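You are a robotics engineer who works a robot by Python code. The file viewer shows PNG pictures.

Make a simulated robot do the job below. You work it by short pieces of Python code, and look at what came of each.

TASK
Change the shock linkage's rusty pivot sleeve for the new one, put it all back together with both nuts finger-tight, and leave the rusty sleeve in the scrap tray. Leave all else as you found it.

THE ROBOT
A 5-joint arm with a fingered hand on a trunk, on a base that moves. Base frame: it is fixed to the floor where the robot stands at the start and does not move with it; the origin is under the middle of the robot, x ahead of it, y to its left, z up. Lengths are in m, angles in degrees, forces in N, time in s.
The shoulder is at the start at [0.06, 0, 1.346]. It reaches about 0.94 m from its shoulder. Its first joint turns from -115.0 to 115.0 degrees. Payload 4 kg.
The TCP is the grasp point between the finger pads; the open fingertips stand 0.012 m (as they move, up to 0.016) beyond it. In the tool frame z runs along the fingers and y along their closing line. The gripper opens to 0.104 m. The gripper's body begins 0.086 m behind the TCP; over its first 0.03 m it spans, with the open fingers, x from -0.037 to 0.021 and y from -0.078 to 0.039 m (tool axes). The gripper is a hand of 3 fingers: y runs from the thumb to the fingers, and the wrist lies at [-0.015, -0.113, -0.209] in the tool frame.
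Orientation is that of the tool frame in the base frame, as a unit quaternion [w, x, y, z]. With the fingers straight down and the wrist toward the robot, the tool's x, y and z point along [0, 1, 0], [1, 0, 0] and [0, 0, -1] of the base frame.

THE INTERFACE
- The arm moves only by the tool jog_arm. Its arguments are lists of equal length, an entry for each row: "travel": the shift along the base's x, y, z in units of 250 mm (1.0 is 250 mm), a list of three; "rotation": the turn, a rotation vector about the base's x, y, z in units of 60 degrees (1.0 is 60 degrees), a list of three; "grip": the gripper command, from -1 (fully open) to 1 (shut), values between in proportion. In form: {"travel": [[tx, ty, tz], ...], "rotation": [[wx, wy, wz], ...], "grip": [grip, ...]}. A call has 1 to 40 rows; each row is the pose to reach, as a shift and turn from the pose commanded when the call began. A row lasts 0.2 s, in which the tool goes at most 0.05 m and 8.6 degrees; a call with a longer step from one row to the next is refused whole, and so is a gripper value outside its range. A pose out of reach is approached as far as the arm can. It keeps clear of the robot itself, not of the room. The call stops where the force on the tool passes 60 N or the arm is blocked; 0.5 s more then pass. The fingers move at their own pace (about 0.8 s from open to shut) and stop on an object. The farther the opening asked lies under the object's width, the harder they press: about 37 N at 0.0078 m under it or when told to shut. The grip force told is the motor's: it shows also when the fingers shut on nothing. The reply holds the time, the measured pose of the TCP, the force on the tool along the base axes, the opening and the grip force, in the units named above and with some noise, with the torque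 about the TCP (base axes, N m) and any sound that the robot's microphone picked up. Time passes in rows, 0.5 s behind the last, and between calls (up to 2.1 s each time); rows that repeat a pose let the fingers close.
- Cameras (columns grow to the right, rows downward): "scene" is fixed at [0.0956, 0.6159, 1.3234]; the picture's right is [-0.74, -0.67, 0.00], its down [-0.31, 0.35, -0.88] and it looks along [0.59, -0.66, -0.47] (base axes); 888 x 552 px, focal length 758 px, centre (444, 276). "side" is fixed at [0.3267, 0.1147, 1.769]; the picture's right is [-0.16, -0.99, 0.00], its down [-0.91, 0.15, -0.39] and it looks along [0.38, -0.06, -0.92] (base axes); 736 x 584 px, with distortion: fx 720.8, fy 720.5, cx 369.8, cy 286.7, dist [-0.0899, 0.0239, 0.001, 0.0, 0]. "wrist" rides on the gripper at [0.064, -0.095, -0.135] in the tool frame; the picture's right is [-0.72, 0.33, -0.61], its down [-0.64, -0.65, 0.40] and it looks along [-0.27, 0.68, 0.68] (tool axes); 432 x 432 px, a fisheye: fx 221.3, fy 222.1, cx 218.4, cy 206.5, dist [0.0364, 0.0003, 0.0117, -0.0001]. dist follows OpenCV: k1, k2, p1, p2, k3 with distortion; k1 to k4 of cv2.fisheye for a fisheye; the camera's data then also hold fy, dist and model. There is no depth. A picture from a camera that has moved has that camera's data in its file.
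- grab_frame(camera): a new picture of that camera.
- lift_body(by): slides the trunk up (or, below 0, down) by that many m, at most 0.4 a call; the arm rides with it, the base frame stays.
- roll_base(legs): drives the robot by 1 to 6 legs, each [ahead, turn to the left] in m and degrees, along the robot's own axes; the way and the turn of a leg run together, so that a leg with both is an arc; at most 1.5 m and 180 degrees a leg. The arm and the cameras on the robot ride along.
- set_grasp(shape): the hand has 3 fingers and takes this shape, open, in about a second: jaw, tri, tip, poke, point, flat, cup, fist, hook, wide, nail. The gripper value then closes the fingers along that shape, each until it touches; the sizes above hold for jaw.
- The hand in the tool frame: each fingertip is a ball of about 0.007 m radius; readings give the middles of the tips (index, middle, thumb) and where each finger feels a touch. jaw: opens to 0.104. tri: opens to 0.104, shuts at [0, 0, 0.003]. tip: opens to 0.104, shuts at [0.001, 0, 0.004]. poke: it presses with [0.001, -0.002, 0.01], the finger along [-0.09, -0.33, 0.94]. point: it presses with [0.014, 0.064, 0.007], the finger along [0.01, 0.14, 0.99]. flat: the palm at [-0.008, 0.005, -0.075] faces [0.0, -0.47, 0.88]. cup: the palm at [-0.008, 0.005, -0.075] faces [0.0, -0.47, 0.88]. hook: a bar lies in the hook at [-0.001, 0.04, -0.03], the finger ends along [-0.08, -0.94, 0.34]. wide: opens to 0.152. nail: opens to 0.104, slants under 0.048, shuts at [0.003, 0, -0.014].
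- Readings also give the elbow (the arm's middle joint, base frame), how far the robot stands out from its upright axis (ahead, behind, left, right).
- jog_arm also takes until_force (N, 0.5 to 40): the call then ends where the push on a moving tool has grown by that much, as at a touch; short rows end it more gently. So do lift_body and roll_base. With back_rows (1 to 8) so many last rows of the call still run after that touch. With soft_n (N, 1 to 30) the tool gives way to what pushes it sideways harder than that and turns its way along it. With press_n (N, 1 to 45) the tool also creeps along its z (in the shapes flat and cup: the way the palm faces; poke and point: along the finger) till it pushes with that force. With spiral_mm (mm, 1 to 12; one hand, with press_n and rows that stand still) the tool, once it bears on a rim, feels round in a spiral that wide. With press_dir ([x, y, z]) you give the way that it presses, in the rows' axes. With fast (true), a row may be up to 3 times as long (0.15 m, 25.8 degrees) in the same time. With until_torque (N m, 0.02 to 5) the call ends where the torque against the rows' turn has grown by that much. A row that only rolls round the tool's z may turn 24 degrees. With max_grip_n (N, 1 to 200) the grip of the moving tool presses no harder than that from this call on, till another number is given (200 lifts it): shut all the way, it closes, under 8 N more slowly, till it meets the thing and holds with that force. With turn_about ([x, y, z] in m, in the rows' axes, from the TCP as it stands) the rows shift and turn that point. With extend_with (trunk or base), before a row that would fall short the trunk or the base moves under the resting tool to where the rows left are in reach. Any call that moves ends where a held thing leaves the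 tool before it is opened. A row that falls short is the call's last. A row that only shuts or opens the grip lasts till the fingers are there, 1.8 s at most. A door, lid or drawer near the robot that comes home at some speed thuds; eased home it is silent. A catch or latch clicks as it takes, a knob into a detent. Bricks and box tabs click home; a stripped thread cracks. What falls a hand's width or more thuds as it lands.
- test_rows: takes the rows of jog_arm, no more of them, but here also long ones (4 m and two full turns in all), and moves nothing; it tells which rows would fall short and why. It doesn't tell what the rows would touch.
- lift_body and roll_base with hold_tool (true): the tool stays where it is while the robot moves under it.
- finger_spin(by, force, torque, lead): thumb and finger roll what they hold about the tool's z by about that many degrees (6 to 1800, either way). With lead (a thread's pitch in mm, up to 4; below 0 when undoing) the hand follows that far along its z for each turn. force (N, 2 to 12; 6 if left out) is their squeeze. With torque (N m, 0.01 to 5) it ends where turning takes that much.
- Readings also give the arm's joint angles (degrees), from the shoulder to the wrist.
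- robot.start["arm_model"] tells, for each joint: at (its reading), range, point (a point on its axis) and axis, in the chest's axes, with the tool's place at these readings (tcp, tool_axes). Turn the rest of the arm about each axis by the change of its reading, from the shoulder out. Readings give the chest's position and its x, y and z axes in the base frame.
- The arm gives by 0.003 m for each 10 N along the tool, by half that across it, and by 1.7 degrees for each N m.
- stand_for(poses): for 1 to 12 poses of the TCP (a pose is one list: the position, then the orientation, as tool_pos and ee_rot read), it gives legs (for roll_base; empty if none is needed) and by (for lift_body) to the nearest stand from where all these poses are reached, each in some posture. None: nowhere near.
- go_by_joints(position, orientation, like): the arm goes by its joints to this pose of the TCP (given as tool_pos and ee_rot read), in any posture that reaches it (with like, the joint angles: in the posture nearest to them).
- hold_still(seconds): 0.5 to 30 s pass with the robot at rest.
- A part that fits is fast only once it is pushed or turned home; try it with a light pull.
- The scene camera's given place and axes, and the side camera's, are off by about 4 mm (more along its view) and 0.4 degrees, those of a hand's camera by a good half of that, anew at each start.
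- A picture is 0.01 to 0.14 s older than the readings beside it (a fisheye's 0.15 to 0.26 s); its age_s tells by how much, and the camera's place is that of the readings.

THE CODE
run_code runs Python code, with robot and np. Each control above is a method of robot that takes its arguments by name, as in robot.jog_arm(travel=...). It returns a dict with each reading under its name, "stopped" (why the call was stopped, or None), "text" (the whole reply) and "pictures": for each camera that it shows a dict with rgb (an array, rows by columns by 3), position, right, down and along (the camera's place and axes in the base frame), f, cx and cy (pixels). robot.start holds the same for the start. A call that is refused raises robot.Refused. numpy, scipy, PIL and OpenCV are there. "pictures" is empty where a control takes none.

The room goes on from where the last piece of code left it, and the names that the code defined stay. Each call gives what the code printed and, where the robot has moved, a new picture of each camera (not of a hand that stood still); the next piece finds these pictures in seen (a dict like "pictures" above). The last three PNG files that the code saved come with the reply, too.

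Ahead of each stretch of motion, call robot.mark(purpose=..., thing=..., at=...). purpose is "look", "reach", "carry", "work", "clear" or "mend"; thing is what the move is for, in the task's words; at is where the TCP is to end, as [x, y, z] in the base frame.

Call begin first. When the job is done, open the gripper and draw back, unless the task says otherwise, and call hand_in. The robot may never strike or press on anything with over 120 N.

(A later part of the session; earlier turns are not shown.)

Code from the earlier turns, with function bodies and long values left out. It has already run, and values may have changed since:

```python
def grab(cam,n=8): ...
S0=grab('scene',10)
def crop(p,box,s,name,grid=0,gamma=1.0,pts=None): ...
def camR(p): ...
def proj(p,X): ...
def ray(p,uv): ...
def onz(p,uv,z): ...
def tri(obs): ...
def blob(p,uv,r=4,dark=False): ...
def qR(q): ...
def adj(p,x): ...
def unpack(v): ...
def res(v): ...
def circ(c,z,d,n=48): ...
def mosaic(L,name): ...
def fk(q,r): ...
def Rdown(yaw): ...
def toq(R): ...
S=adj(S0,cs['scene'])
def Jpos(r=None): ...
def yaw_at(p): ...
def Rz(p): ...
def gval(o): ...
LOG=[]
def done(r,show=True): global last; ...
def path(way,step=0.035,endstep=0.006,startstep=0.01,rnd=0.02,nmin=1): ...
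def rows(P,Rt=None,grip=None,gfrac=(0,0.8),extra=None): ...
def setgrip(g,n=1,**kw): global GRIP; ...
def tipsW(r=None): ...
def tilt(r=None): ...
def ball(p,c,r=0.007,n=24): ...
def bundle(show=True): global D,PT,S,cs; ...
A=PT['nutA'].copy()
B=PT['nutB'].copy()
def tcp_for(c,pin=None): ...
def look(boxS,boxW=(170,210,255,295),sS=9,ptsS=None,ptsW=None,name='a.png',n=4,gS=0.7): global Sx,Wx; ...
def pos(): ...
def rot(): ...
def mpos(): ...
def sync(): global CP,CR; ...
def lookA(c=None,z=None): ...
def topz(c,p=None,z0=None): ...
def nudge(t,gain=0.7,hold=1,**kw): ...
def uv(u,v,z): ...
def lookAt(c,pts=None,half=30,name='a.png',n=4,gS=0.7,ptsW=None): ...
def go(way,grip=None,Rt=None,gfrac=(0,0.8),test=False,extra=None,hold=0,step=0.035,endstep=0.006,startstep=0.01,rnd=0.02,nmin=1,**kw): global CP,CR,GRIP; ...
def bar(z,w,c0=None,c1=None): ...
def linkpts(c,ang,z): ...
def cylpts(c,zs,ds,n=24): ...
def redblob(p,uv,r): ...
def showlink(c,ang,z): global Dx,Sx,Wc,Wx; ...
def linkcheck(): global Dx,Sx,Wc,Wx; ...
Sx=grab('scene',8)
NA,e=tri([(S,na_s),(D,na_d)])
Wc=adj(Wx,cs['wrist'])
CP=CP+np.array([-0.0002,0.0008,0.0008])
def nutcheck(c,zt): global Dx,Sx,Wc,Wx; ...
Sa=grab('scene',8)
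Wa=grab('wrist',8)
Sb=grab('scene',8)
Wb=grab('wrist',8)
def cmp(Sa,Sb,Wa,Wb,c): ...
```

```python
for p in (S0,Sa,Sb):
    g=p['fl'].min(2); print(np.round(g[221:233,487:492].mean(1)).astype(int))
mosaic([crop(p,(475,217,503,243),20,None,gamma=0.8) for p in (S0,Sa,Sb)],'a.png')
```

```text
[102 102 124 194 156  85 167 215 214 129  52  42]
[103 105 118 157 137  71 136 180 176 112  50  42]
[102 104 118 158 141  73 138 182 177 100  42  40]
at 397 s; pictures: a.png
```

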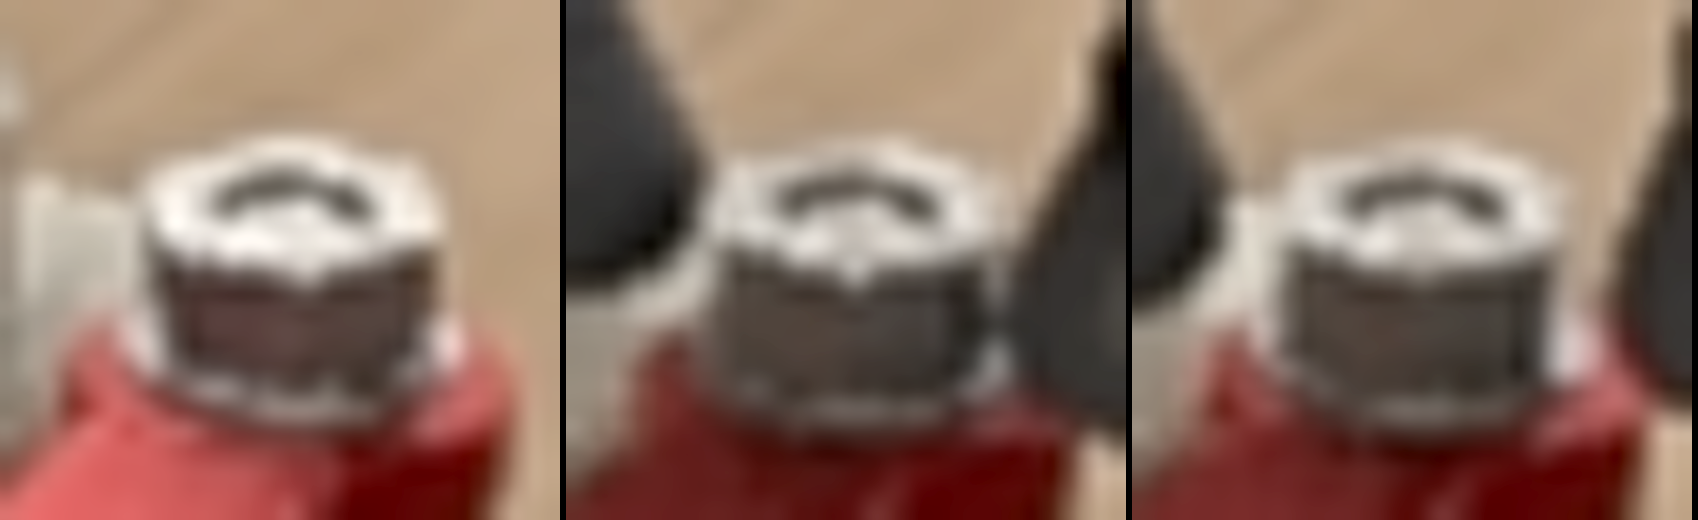

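```python
GRIP=gval(0.027); CP=CP+np.array([0.0004,-0.0008,-0.0008])
ta=tcp_for([NA[0],NA[1],0.86],np.array([0.0003,-0.0006,0.0032])); print(ta)
robot.mark(purpose='reach',thing='left nut',at=[float(ta[0]),float(ta[1]),0.862])
go([[CP[0],CP[1],0.972],[0.590,0.06,0.974],[ta[0],ta[1],0.955],[ta[0],ta[1],0.876]],step=0.035,rnd=0.025,endstep=0.004,startstep=0.006,hold=3)
lookAt(NA,np.vstack([tipsW(),circ(NA,NA[2],0.0185,12),NA]))
```

```text
[0.5629 0.1452 0.8632]
time_s: 400.6 | tool_pos: [0.5638, 0.1442, 0.8756] | ee_rot: [-0.001, 0.484, 0.875, 0.001] | ft_force: [0.4, 0.1, -0.2] | mean force: [-0.28, 0.03, -0.41] | ft_torque: [-0.01, 0.02, 0.02] | opening: 0.0239 | grasp_force: 0.1 | fingertips: [[0.0004, 0.0215, 0.0041], [-0.0091, -0.0042, -0.047], [-0.0002, -0.0213, 0.0045]] | joints allow a turn about the tool's z of: [0.0, 0.0]
   cmd [0.5629 0.1452 0.876 ] err mm [ 0.9 -1.  -0.4] tilt [-0.04  0.16  0.06]
at 401 s; pictures: scene, wrist, side, a.png
```

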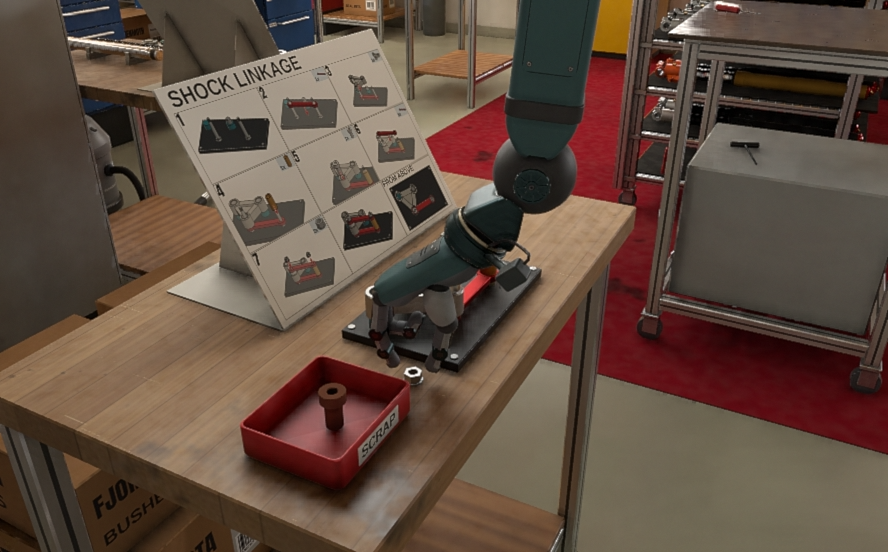

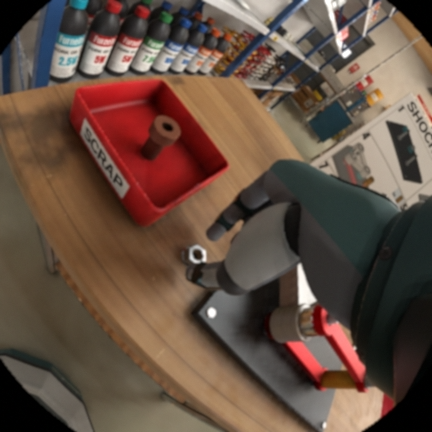

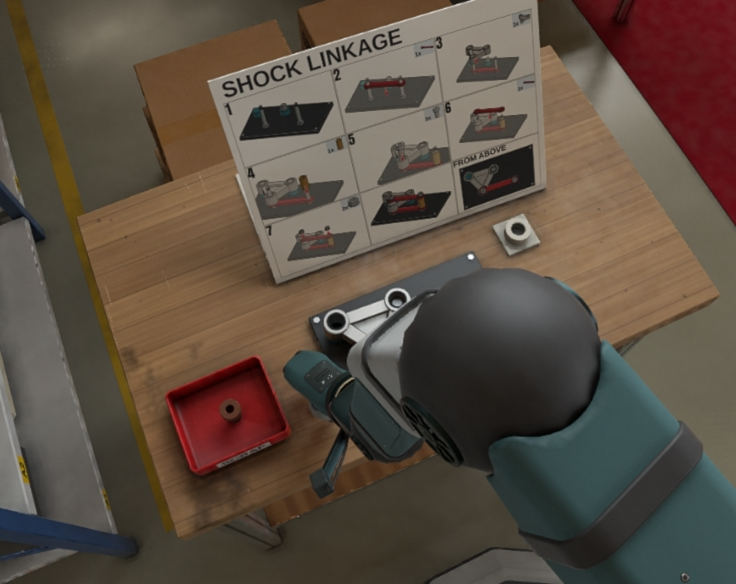

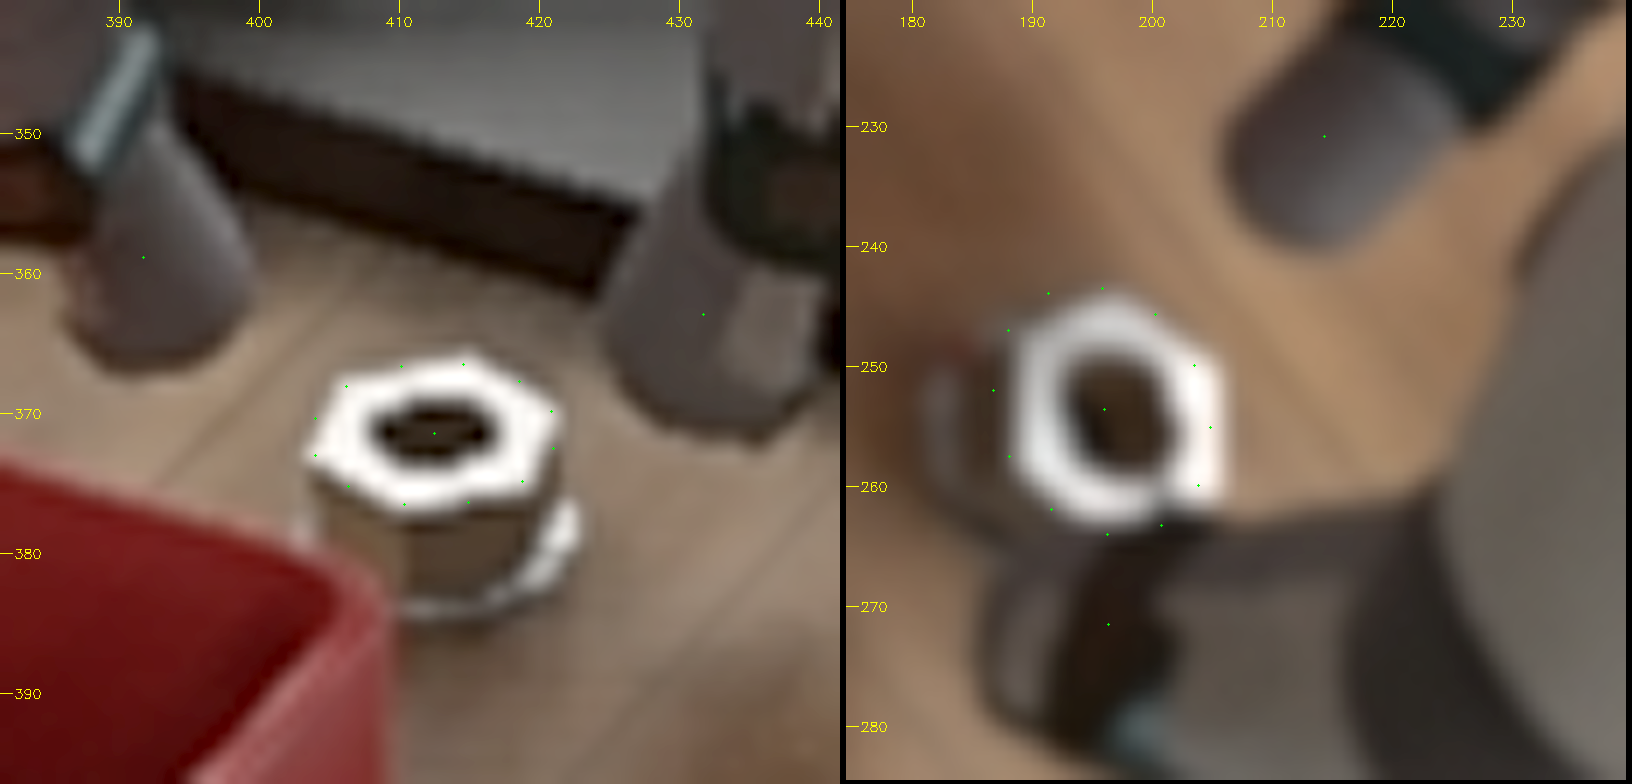

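```python
go([[CP[0]-0.0003,CP[1]+0.0002,0.857]],step=0.003,endstep=0.0015,startstep=0.003,until_force=2.5)
r=robot.jog_arm(travel=[[0,0,0]],rotation=[[0,0,0]],grip=[1.0],max_grip_n=4,press_n=1.5); GRIP=1.0; done(r)
CP[2]=mpos()[2]
robot.mark(purpose='carry',thing='left nut (onto its stud)',at=[0.599,0.0486,0.946])
go([CP+[0,0,0.02]],step=0.008,endstep=0.008,startstep=0.003,hold=1)
lookAt(mpos(),np.vstack([tipsW(),circ(mpos(),mpos()[2]-0.0025,0.0185,12)]))
```

```text
time_s: 402.4 | tool_pos: [0.5636, 0.1475, 0.8618] | ee_rot: [-0.002, 0.484, 0.875, 0.002] | ft_force: [0.8, 0.4, -0.6] | ft_torque: [0.0, 0.01, 0.0] | opening: 0.0282 | grasp_force: 0.1 | fingertips: [[0.0004, 0.0215, 0.0041], [-0.0091, -0.0042, -0.047], [0.0005, -0.0221, 0.0035]] | joints allow a turn about the tool's z of: [0.0, 0.0] | stopped in row 6: the force on the tool changed by as much as was asked; the commanded pose now lies on the row's line, as far along as the tool got
   cmd [0.5626 0.1453 0.8618] err mm [1.  2.2 0. ] tilt [-0.09  0.31  0.38]
time_s: 403.7 | tool_pos: [0.5629, 0.1468, 0.8636] | ee_rot: [-0.001, 0.484, 0.875, 0.002] | ft_force: [0.3, -0.2, 2.1] | ft_torque: [0.01, -0.01, -0.01] | opening: 0.011 | grasp_force: 3.8 | fingertips: [[0.0011, 0.0105, 0.0049], [-0.0075, -0.0032, -0.05], [0.0003, -0.0168, 0.0034]] | touch: [[0.0004, 0.0079, 0.0073], -, [-0.0004, -0.0104, 0.003]] | joints allow a turn about the tool's z of: [0.0, 0.0]
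time_s: 404.7 | tool_pos: [0.5637, 0.1451, 0.8831] | ee_rot: [-0.002, 0.484, 0.875, 0.002] | ft_force: [-0.8, -0.3, -0.1] | ft_torque: [-0.04, 0.0, -0.04] | opening: 0.011 | grasp_force: 4.1 | fingertips: [[0.0011, 0.0105, 0.0049], [-0.0077, -0.0037, -0.0546], [0.0003, -0.0158, 0.003]] | touch: [[0.0003, 0.0062, 0.0038], -, [-0.0003, -0.0108, 0.0023]] | joints allow a turn about the tool's z of: [0.0, 0.0]
   cmd [0.5626 0.1453 0.8836] err mm [ 1.1 -0.2 -0.5] tilt [-0.09  0.31  0.15]
at 405 s; pictures: scene, wrist, side, a.png
```

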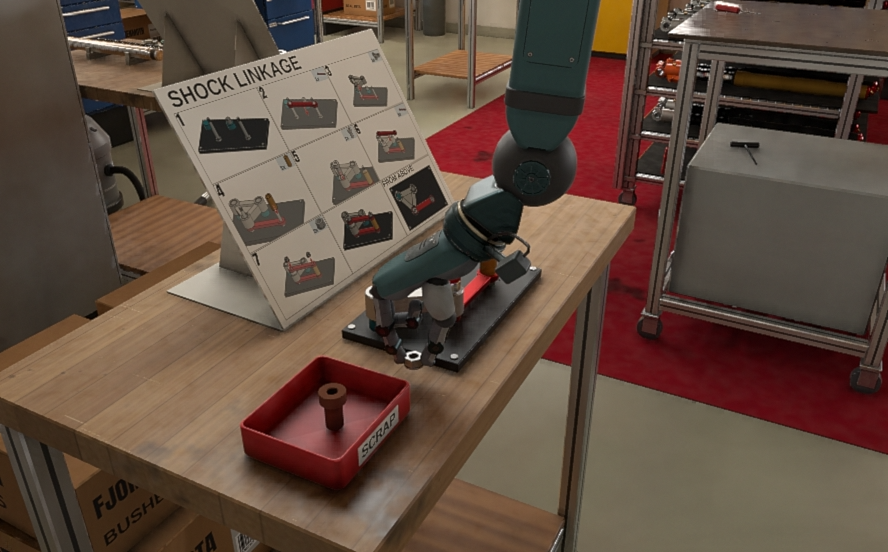

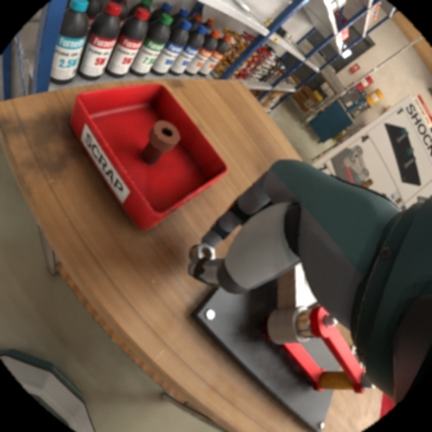

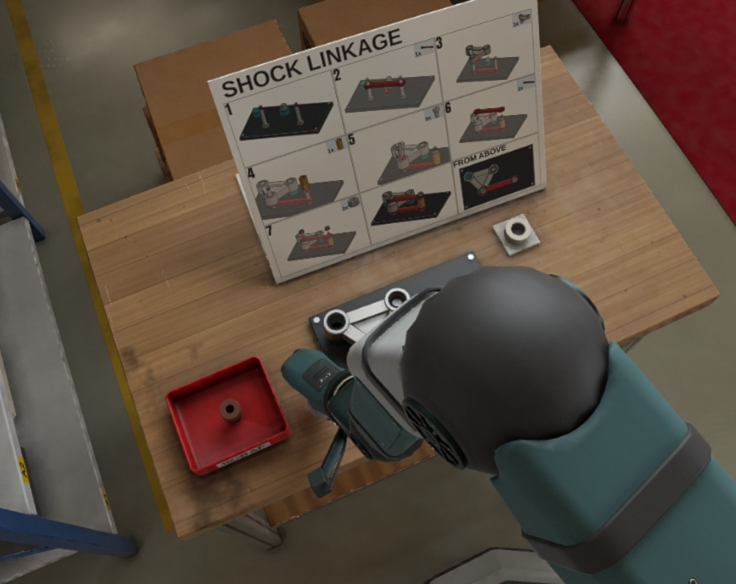

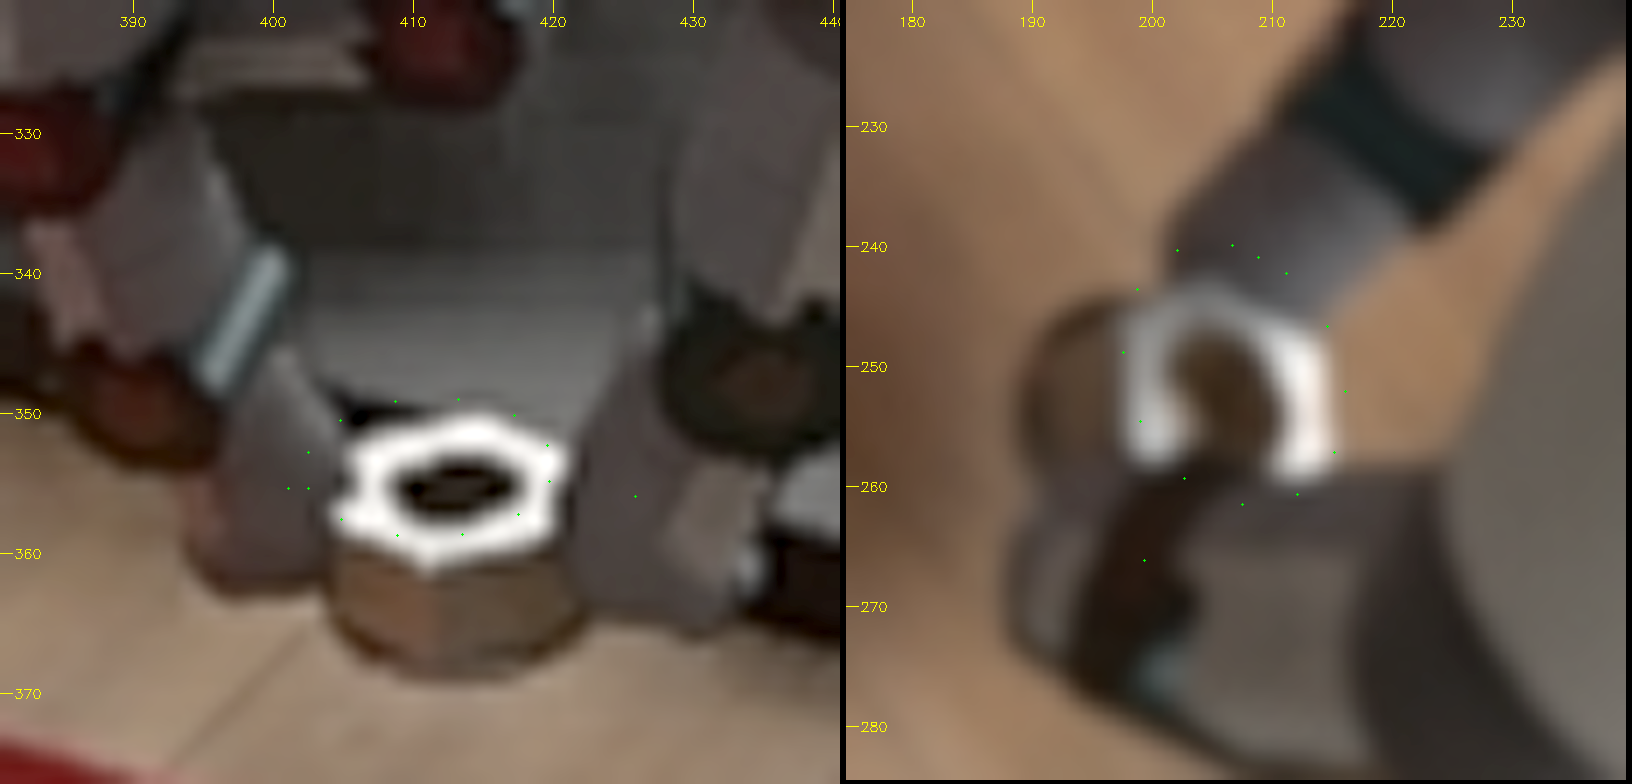

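```python
CP=CP+np.array([0.0008,0.0002,-0.0003])
nt=np.array([0.0,-0.0022,0.0035])
tn=tcp_for([A[0],A[1],0.9505],nt)-np.array([0.0005,0.0002,0]); print(tn)
go([[CP[0],CP[1]-0.003,0.968],[tn[0],tn[1],0.969],tn],step=0.025,rnd=0.03,endstep=0.003,hold=3)
nutcheck(A,mpos()[2]-0.0035)
def nutoff(c,zt):
    hs=blob(Sx,proj(S,[c[0],c[1],zt])[0],4,True); print('scene hole',hs,'target',proj(S,[c[0],c[1],zt])[0])
    Hn,e=tri([(S,hs),(Wc,np.array([205.8,253.2]))]); print(Hn,np.round(e,2).tolist(),'off mm',np.round((Hn-c)[:2]*1000,1)); return Hn
Hn=nutoff(A,mpos()[2]-0.0035)
```

```text
[0.6   0.049 0.954]
time_s: 407.4 | tool_pos: [0.5985, 0.0504, 0.9535] | ee_rot: [-0.002, 0.571, 0.821, 0.001] | ft_force: [0.1, -0.5, -0.8] | mean force: [-0.03, 0.01, 0.33] | ft_torque: [0.0, 0.04, 0.03] | opening: 0.0102 | grasp_force: 4.1 | fingertips: [[0.0011, 0.0105, 0.0049], [-0.0079, -0.0039, -0.0548], [0.0002, -0.0174, 0.0027]] | touch: [[0.0012, 0.0059, 0.0041], -, [-0.0001, -0.0103, 0.003]] | joints allow a turn about the tool's z of: [0.0, 0.0]
   cmd [0.6   0.049 0.954] err mm [-1.5  1.4 -0.5] tilt [0.04 0.25 0.48]
scene hole [449.4833 254.4472] target [448.3123 253.8558]
[0.5967 0.0481 0.9496] [[0.15, 0.11], [0.15, -0.21]] off mm [-1.7 -0.3]
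at 407 s; pictures: scene, wrist, side, a.png
```

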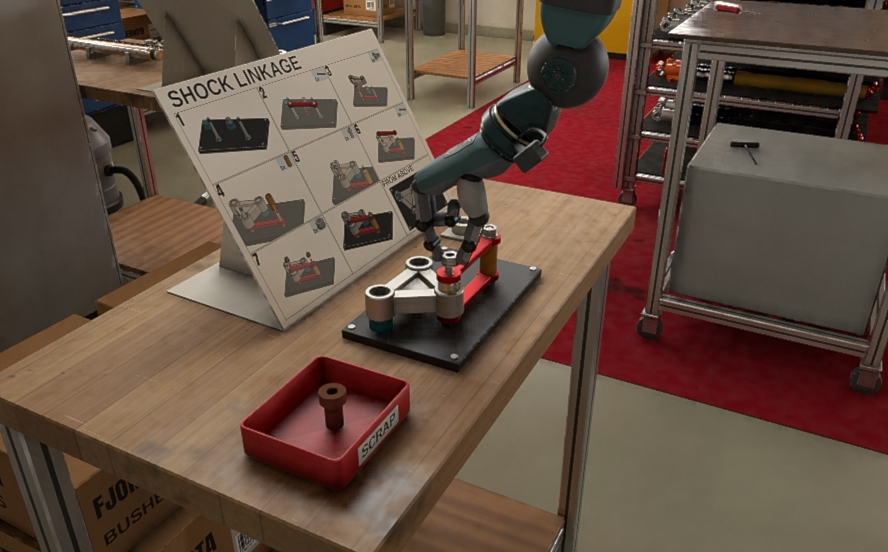

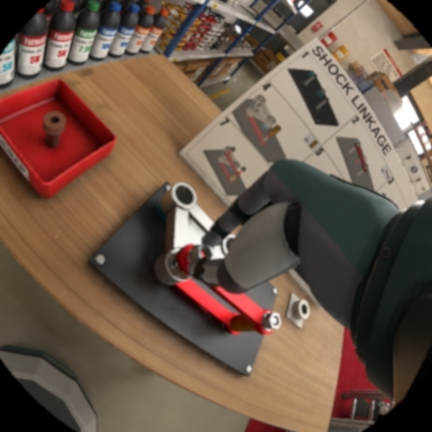

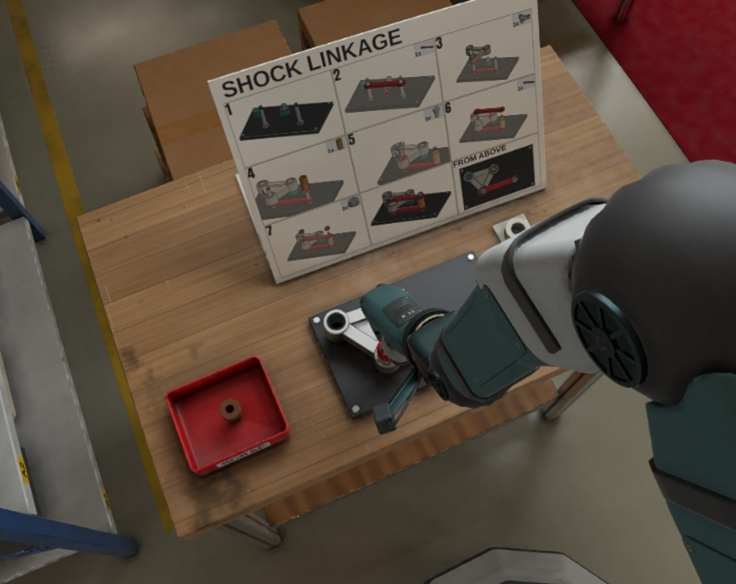

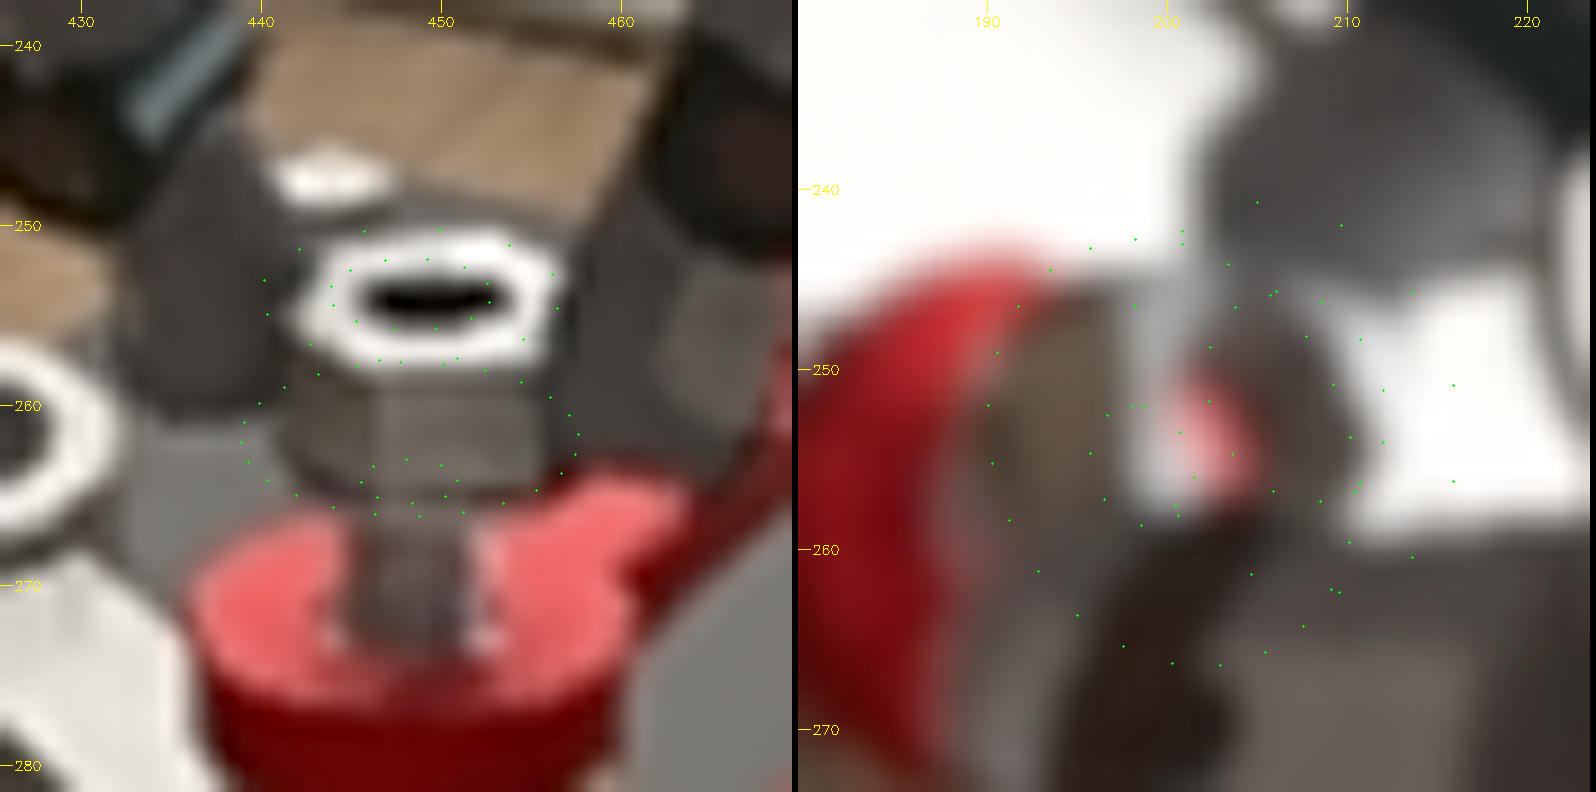

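```python
go([CP+[0.0011,0.0007,-0.0010],CP+[0.0011,0.0007,-0.009]],step=0.0012,endstep=0.0012,startstep=0.0012,rnd=0.001,until_force=2.5)
nutcheck(A,0.9443); topz(A); Hn=nutoff(A,0.9443)
```

```text
time_s: 409.1 | tool_pos: [0.6008, 0.0497, 0.948] | ee_rot: [-0.001, 0.571, 0.821, 0.001] | ft_force: [0.6, 0.1, -0.9] | ft_torque: [-0.02, 0.01, -0.03] | opening: 0.0098 | grasp_force: 3.8 | fingertips: [[0.0011, 0.0105, 0.0049], [-0.0079, -0.0039, -0.0548], [0.0002, -0.0174, 0.0027]] | touch: [[0.0012, 0.0062, 0.0055], -, [0.0003, -0.0116, 0.0028]] | joints allow a turn about the tool's z of: [0.0, 0.0] | stopped in row 6: the force on the tool changed by as much as was asked; the commanded pose now lies on the row's line, as far along as the tool got
   cmd [0.6011 0.0497 0.948 ] err mm [-0.3  0.  -0. ] tilt [-0.03  0.16  0.31]
[249 250 251 252 253 254 255 256 257 258 259 260 261 262 263 264 265 266 267 268 269 270 271]
[ 77  84  88  88  83 105 184 147  56  12  22 119 224 120  66  71  70  68  72  72  52  77  60]
px/mm [ 0.0041 -0.7954]
scene hole [448.3074 258.2358] target [448.2886 258.4324]
[0.5994 0.0469 0.9435] [[0.17, 0.13], [0.16, -0.23]] off mm [ 1.  -1.5]
at 409 s; pictures: scene, wrist, side, a.png
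```

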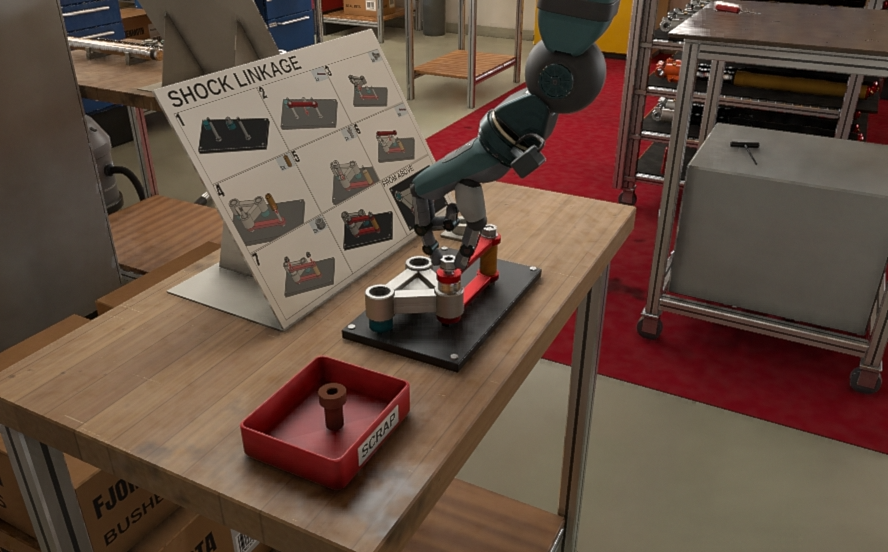

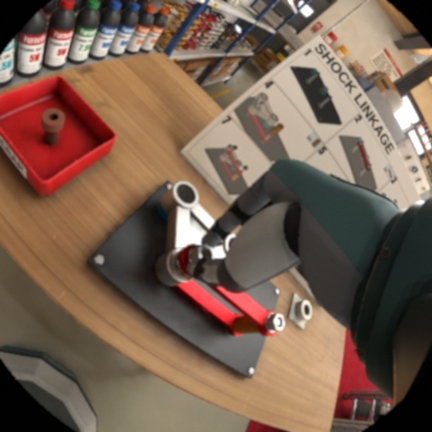

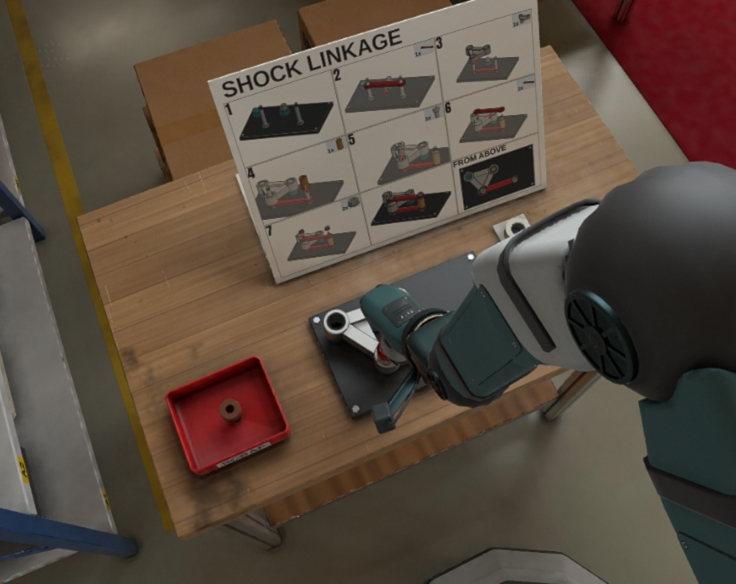

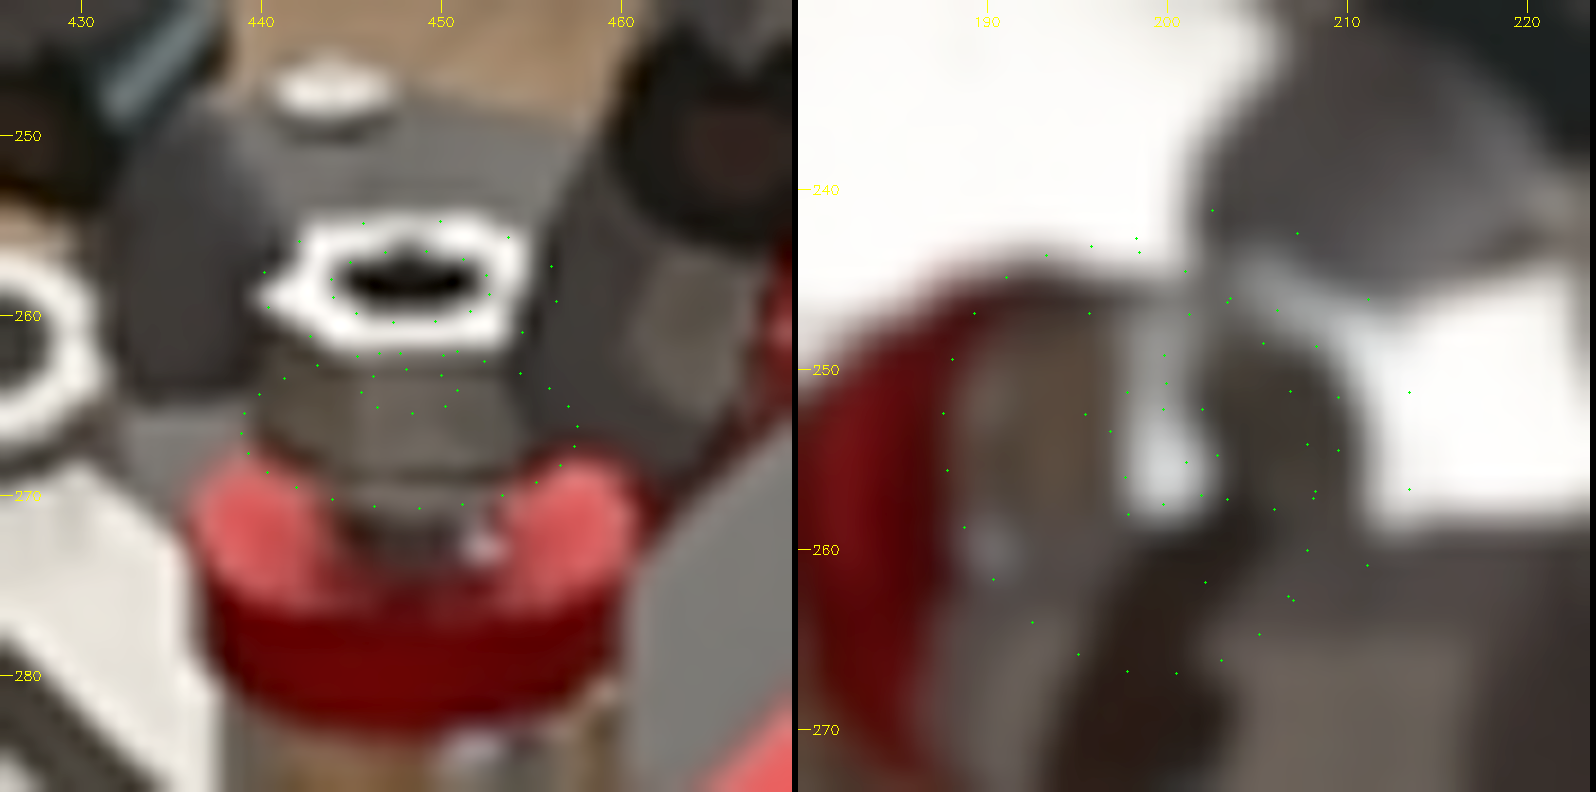

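```python
print(CP, GRIP, mpos())
```

```text
[0.6011 0.0497 0.948 ] 1.0 [0.6008 0.0497 0.948 ]
at 409 s; pictures: none, as the robot has not moved
```

```python
robot.mark(purpose='work',thing='left nut (screw it on)',at=[0.599,0.0486,0.940])
setgrip(gval(0.023))
go([[0.5992,0.0488,0.9436]],step=0.003,hold=2)
```

```text
time_s: 410.4 | tool_pos: [0.6006, 0.05, 0.9481] | ee_rot: [-0.002, 0.571, 0.821, 0.001] | ft_force: [-0.6, -0.2, 0.3] | mean force: [0.05, -0.14, 0.0] | ft_torque: [0.02, -0.01, 0.03] | opening: 0.0226 | grasp_force: 0.2 | fingertips: [[0.0, 0.0196, 0.0044], [-0.0088, -0.0044, -0.0509], [0.0004, -0.0201, 0.0028]] | joints allow a turn about the tool's z of: [0.0, 0.0]
time_s: 411.4 | tool_pos: [0.5973, 0.0496, 0.9445] | ee_rot: [-0.001, 0.571, 0.821, 0.001] | ft_force: [0.5, 0.1, -0.5] | mean force: [0.37, -0.13, -0.2] | ft_torque: [0.0, -0.01, -0.02] | opening: 0.0226 | grasp_force: 0.1 | fingertips: [[0.0, 0.0196, 0.0044], [-0.0094, -0.0042, -0.0466], [0.0004, -0.0201, 0.0028]] | joints allow a turn about the tool's z of: [0.0, 0.0]
   cmd [0.5992 0.0488 0.9436] err mm [-1.9  0.8  0.9] tilt [-0.03  0.16  0.44]
at 411 s; pictures: scene, wrist, side
```

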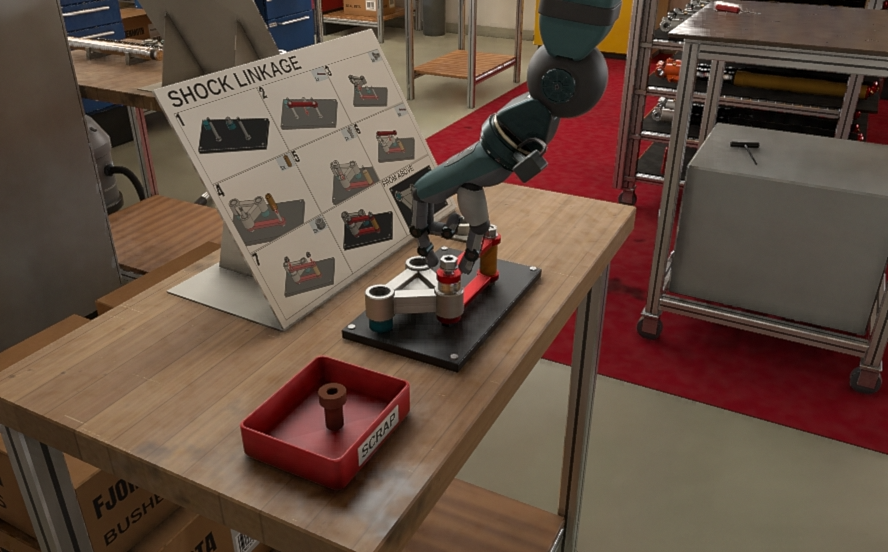

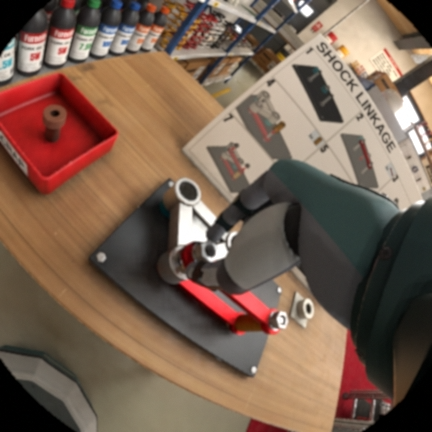

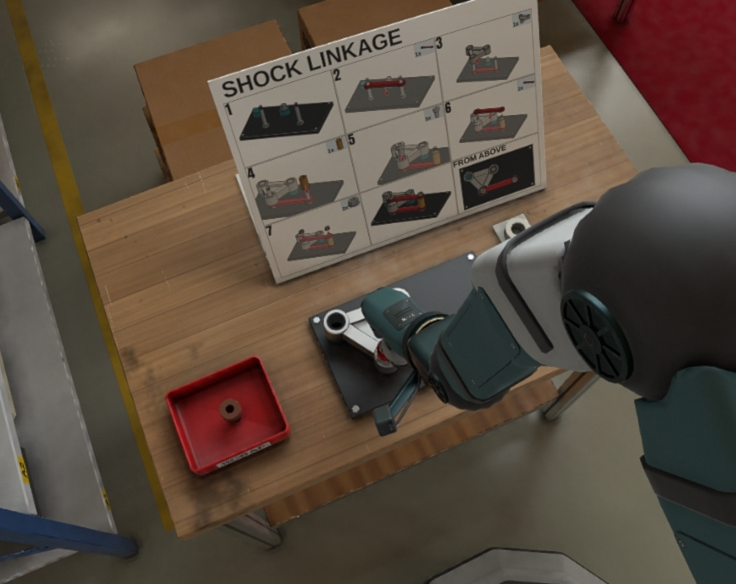

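```python
lookA(A,0.944); topz(A,z0=0.944)
for l in LOG:
    t=l['text']
    if 'roll' in t:
        print(l['time_s'], l['tool_pos'], l['stopped'], [x for x in t.split('\n') if 'roll' in x or 'stroke' in x])
```

```text
[245 246 247 248 249 250 251 252 253 254 255 256 257 258 259 260 261 262 263 264 265 266 267]
[ 87  91 108  99  78  84  86  85  79 103 185 146  55  11  23 120 222 120  66  71  68  67  70]
px/mm [ 0.0041 -0.7954]
15.5 [0.5985, 0.0505, 0.9412] the wrist has no room to roll ['fingers rolled: 0.0', 'strokes: 0', 'stopped: the wrist has no room to roll']
30.9 [0.5989, 0.0508, 0.9383] it turns too hard, or the strokes slip, at about 0.18 N m ['fingers rolled: -86.0', 'strokes: 2', 'stopped: it turns too hard, or the strokes slip, at about 0.18 N m']
47.0 [0.5994, 0.0485, 0.94] it turns too hard, or the strokes slip, at about 0.03 N m ['fingers rolled: -174.0', 'strokes: 6', 'stopped: it turns too hard, or the strokes slip, at about 0.03 N m']
49.8 [0.5992, 0.0501, 0.9414] the wrist has no room to roll ['fingers rolled: 0.0', 'strokes: 0', 'stopped: the wrist has no room to roll']
79.2 [0.6, 0.0491, 0.9397] None ['fingers rolled: -360.0', 'strokes: 12']
87.3 [0.6001, 0.0463, 0.9424] it turns too hard, or the strokes slip, at about 0.04 N m ['fingers rolled: -80.0', 'strokes: 2', 'stopped: it turns too hard, or the strokes slip, at about 0.04 N m']
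114.4 [0.5987, 0.0502, 0.9439] it turns too hard, or the strokes slip, at about 0.02 N m ['fingers rolled: -356.0', 'strokes: 12', 'stopped: it turns too hard, or the strokes slip, at about 0.02 N m']
121.9 [0.5984, 0.0497, 0.9449] it turns too hard, or the strokes slip, at about 0.04 N m ['fingers rolled: -83.0', 'strokes: 2', 'stopped: it turns too hard, or the strokes slip, at about 0.04 N m']
158.1 [0.6268, -0.0577, 0.9411] None ['fingers rolled: -358.0', 'strokes: 11']
185.4 [0.6269, -0.058, 0.942] None ['fingers rolled: -359.0', 'strokes: 12']
195.2 [0.6288, -0.0581, 0.9444] it turns too hard, or the strokes slip, at about 0.04 N m ['fingers rolled: -125.0', 'strokes: 3', 'stopped: it turns too hard, or the strokes slip, at about 0.04 N m']
211.9 [0.6288, -0.0581, 0.9444] None ['fingers rolled: -178.0', 'strokes: 7']
229.2 [0.6251, -0.0568, 0.9422] None ['fingers rolled: -119.0', 'strokes: 5']
337.3 [0.6261, -0.0591, 0.9425] None ['fingers rolled: 359.0', 'strokes: 10']
360.6 [0.6259, -0.0592, 0.9407] None ['fingers rolled: 358.0', 'strokes: 10']
367.9 [0.626, -0.0592, 0.9408] it turns too hard, or the strokes slip, at about 0.04 N m ['fingers rolled: 83.0', 'strokes: 2', 'stopped: it turns too hard, or the strokes slip, at about 0.04 N m']
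386.5 [0.6259, -0.0592, 0.9408] it turns too hard, or the strokes slip, at about 0.09 N m ['fingers rolled: 335.0', 'strokes: 8', 'stopped: it turns too hard, or the strokes slip, at about 0.09 N m']
397.3 [0.6259, -0.0592, 0.9407] None ['fingers rolled: 93.0', 'strokes: 4']
at 411 s; pictures: a.png
```

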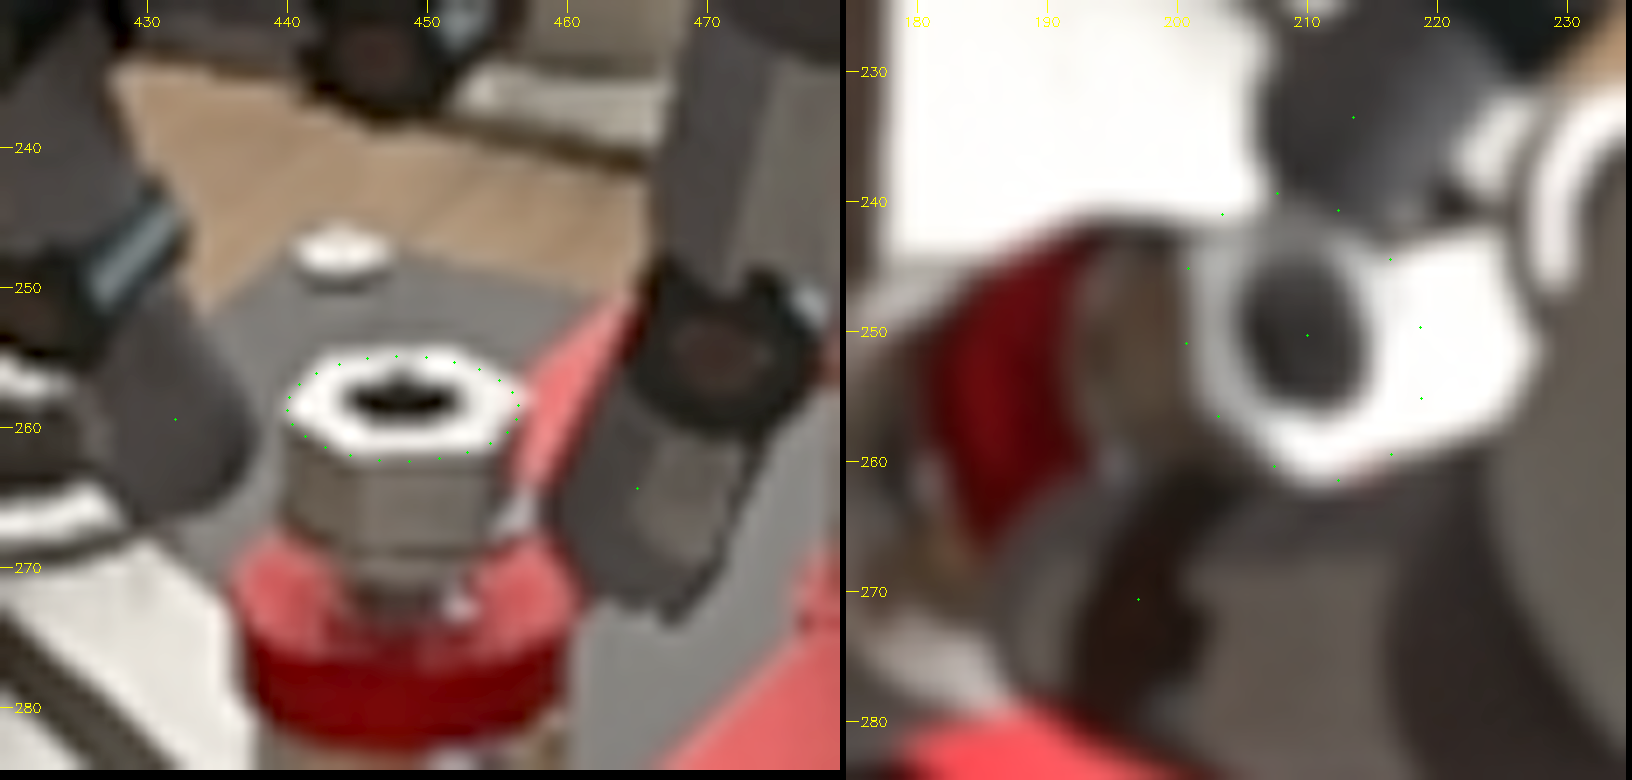

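```python
go([[0.6002,0.0484,0.9424]],step=0.003,hold=2)
m=mpos()
if abs(m[0]-0.5988)<0.002 and abs(m[1]-0.0486)<0.0016 and m[2]>0.9405:
    done(robot.finger_spin(by=360,force=5))
```

```text
time_s: 412.1 | tool_pos: [0.5995, 0.0491, 0.942] | ee_rot: [-0.002, 0.571, 0.821, 0.001] | ft_force: [0.5, 0.2, -0.3] | mean force: [-0.73, 0.31, 0.78] | ft_torque: [0.02, -0.03, -0.01] | opening: 0.0226 | grasp_force: 0.0 | fingertips: [[0.0, 0.0196, 0.0044], [-0.0094, -0.0042, -0.0466], [0.0004, -0.0201, 0.0028]] | joints allow a turn about the tool's z of: [0.0, 0.0]
   cmd [0.6002 0.0484 0.9424] err mm [-0.7  0.7 -0.4] tilt [0.04 0.25 0.29]
time_s: 434.6 | tool_pos: [0.5991, 0.0492, 0.9418] | ee_rot: [-0.002, 0.571, 0.821, 0.001] | ft_force: [-0.6, 0.4, 0.0] | mean force: [-0.75, -0.67, 1.9] | ft_torque: [-0.01, 0.02, 0.01] | opening: 0.0192 | grasp_force: 0.1 | fingertips: [[0.0074, 0.0175, 0.0032], [-0.0082, -0.0036, -0.0477], [-0.0055, -0.0176, 0.0029]] | fingers rolled: 358.0 | strokes: 10
at 435 s; pictures: scene, wrist, side
```

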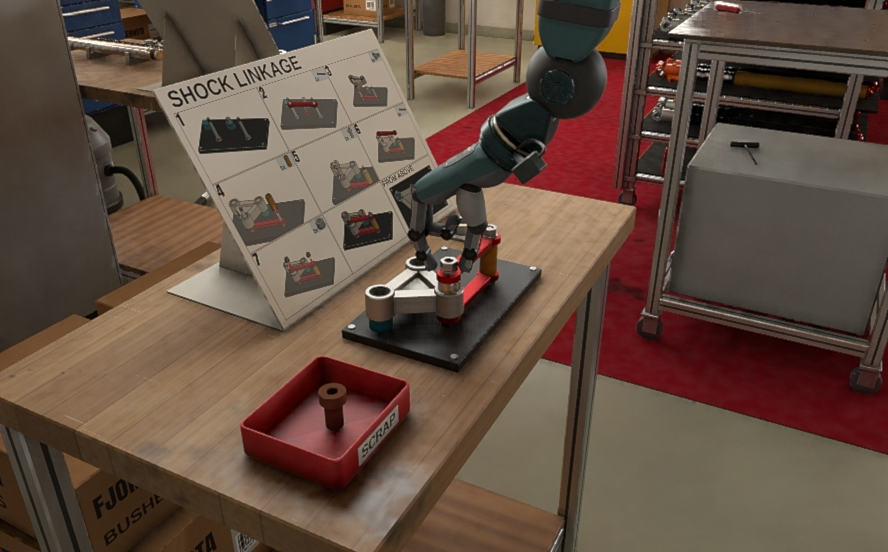

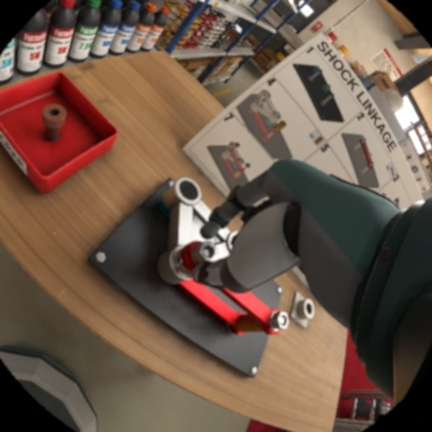

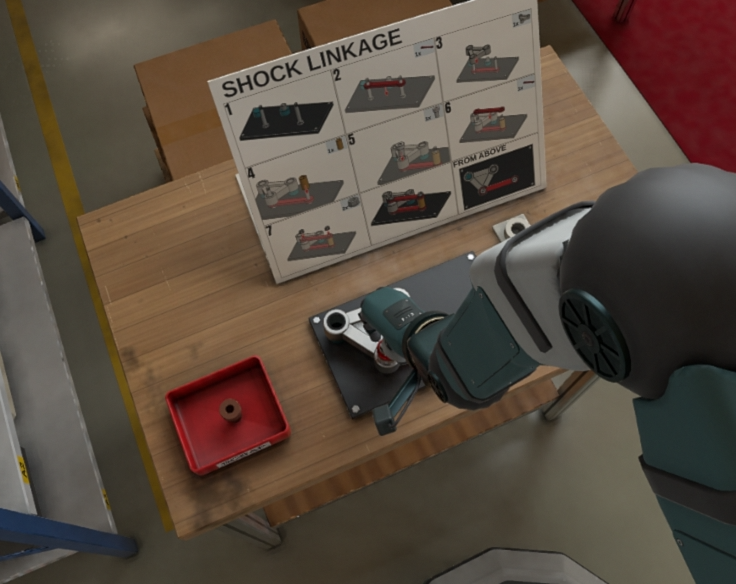

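```python
lookA(A,0.942); topz(A,z0=0.942); topz(A,S0,z0=0.942)
```

```text
[246 247 248 249 250 251 252 253 254 255 256 257 258 259 260 261 262 263 264 265 266 267 268]
[ 91 108 100  79  83  86  87  88  87  84 135 228 116  20  16  48 135 185  93  54  59  56  58]
px/mm [ 0.0041 -0.7954]
[246 247 248 249 250 251 252 253 254 255 256 257 258 259 260 261 262 263 264 265 266 267 268]
[ 90 107  97  76  81  83  85  87  87  88  89  87  87 145 225 139  81 185 228 231 231 147  61]
px/mm [ 0.0041 -0.7954]
at 435 s; pictures: a.png
```

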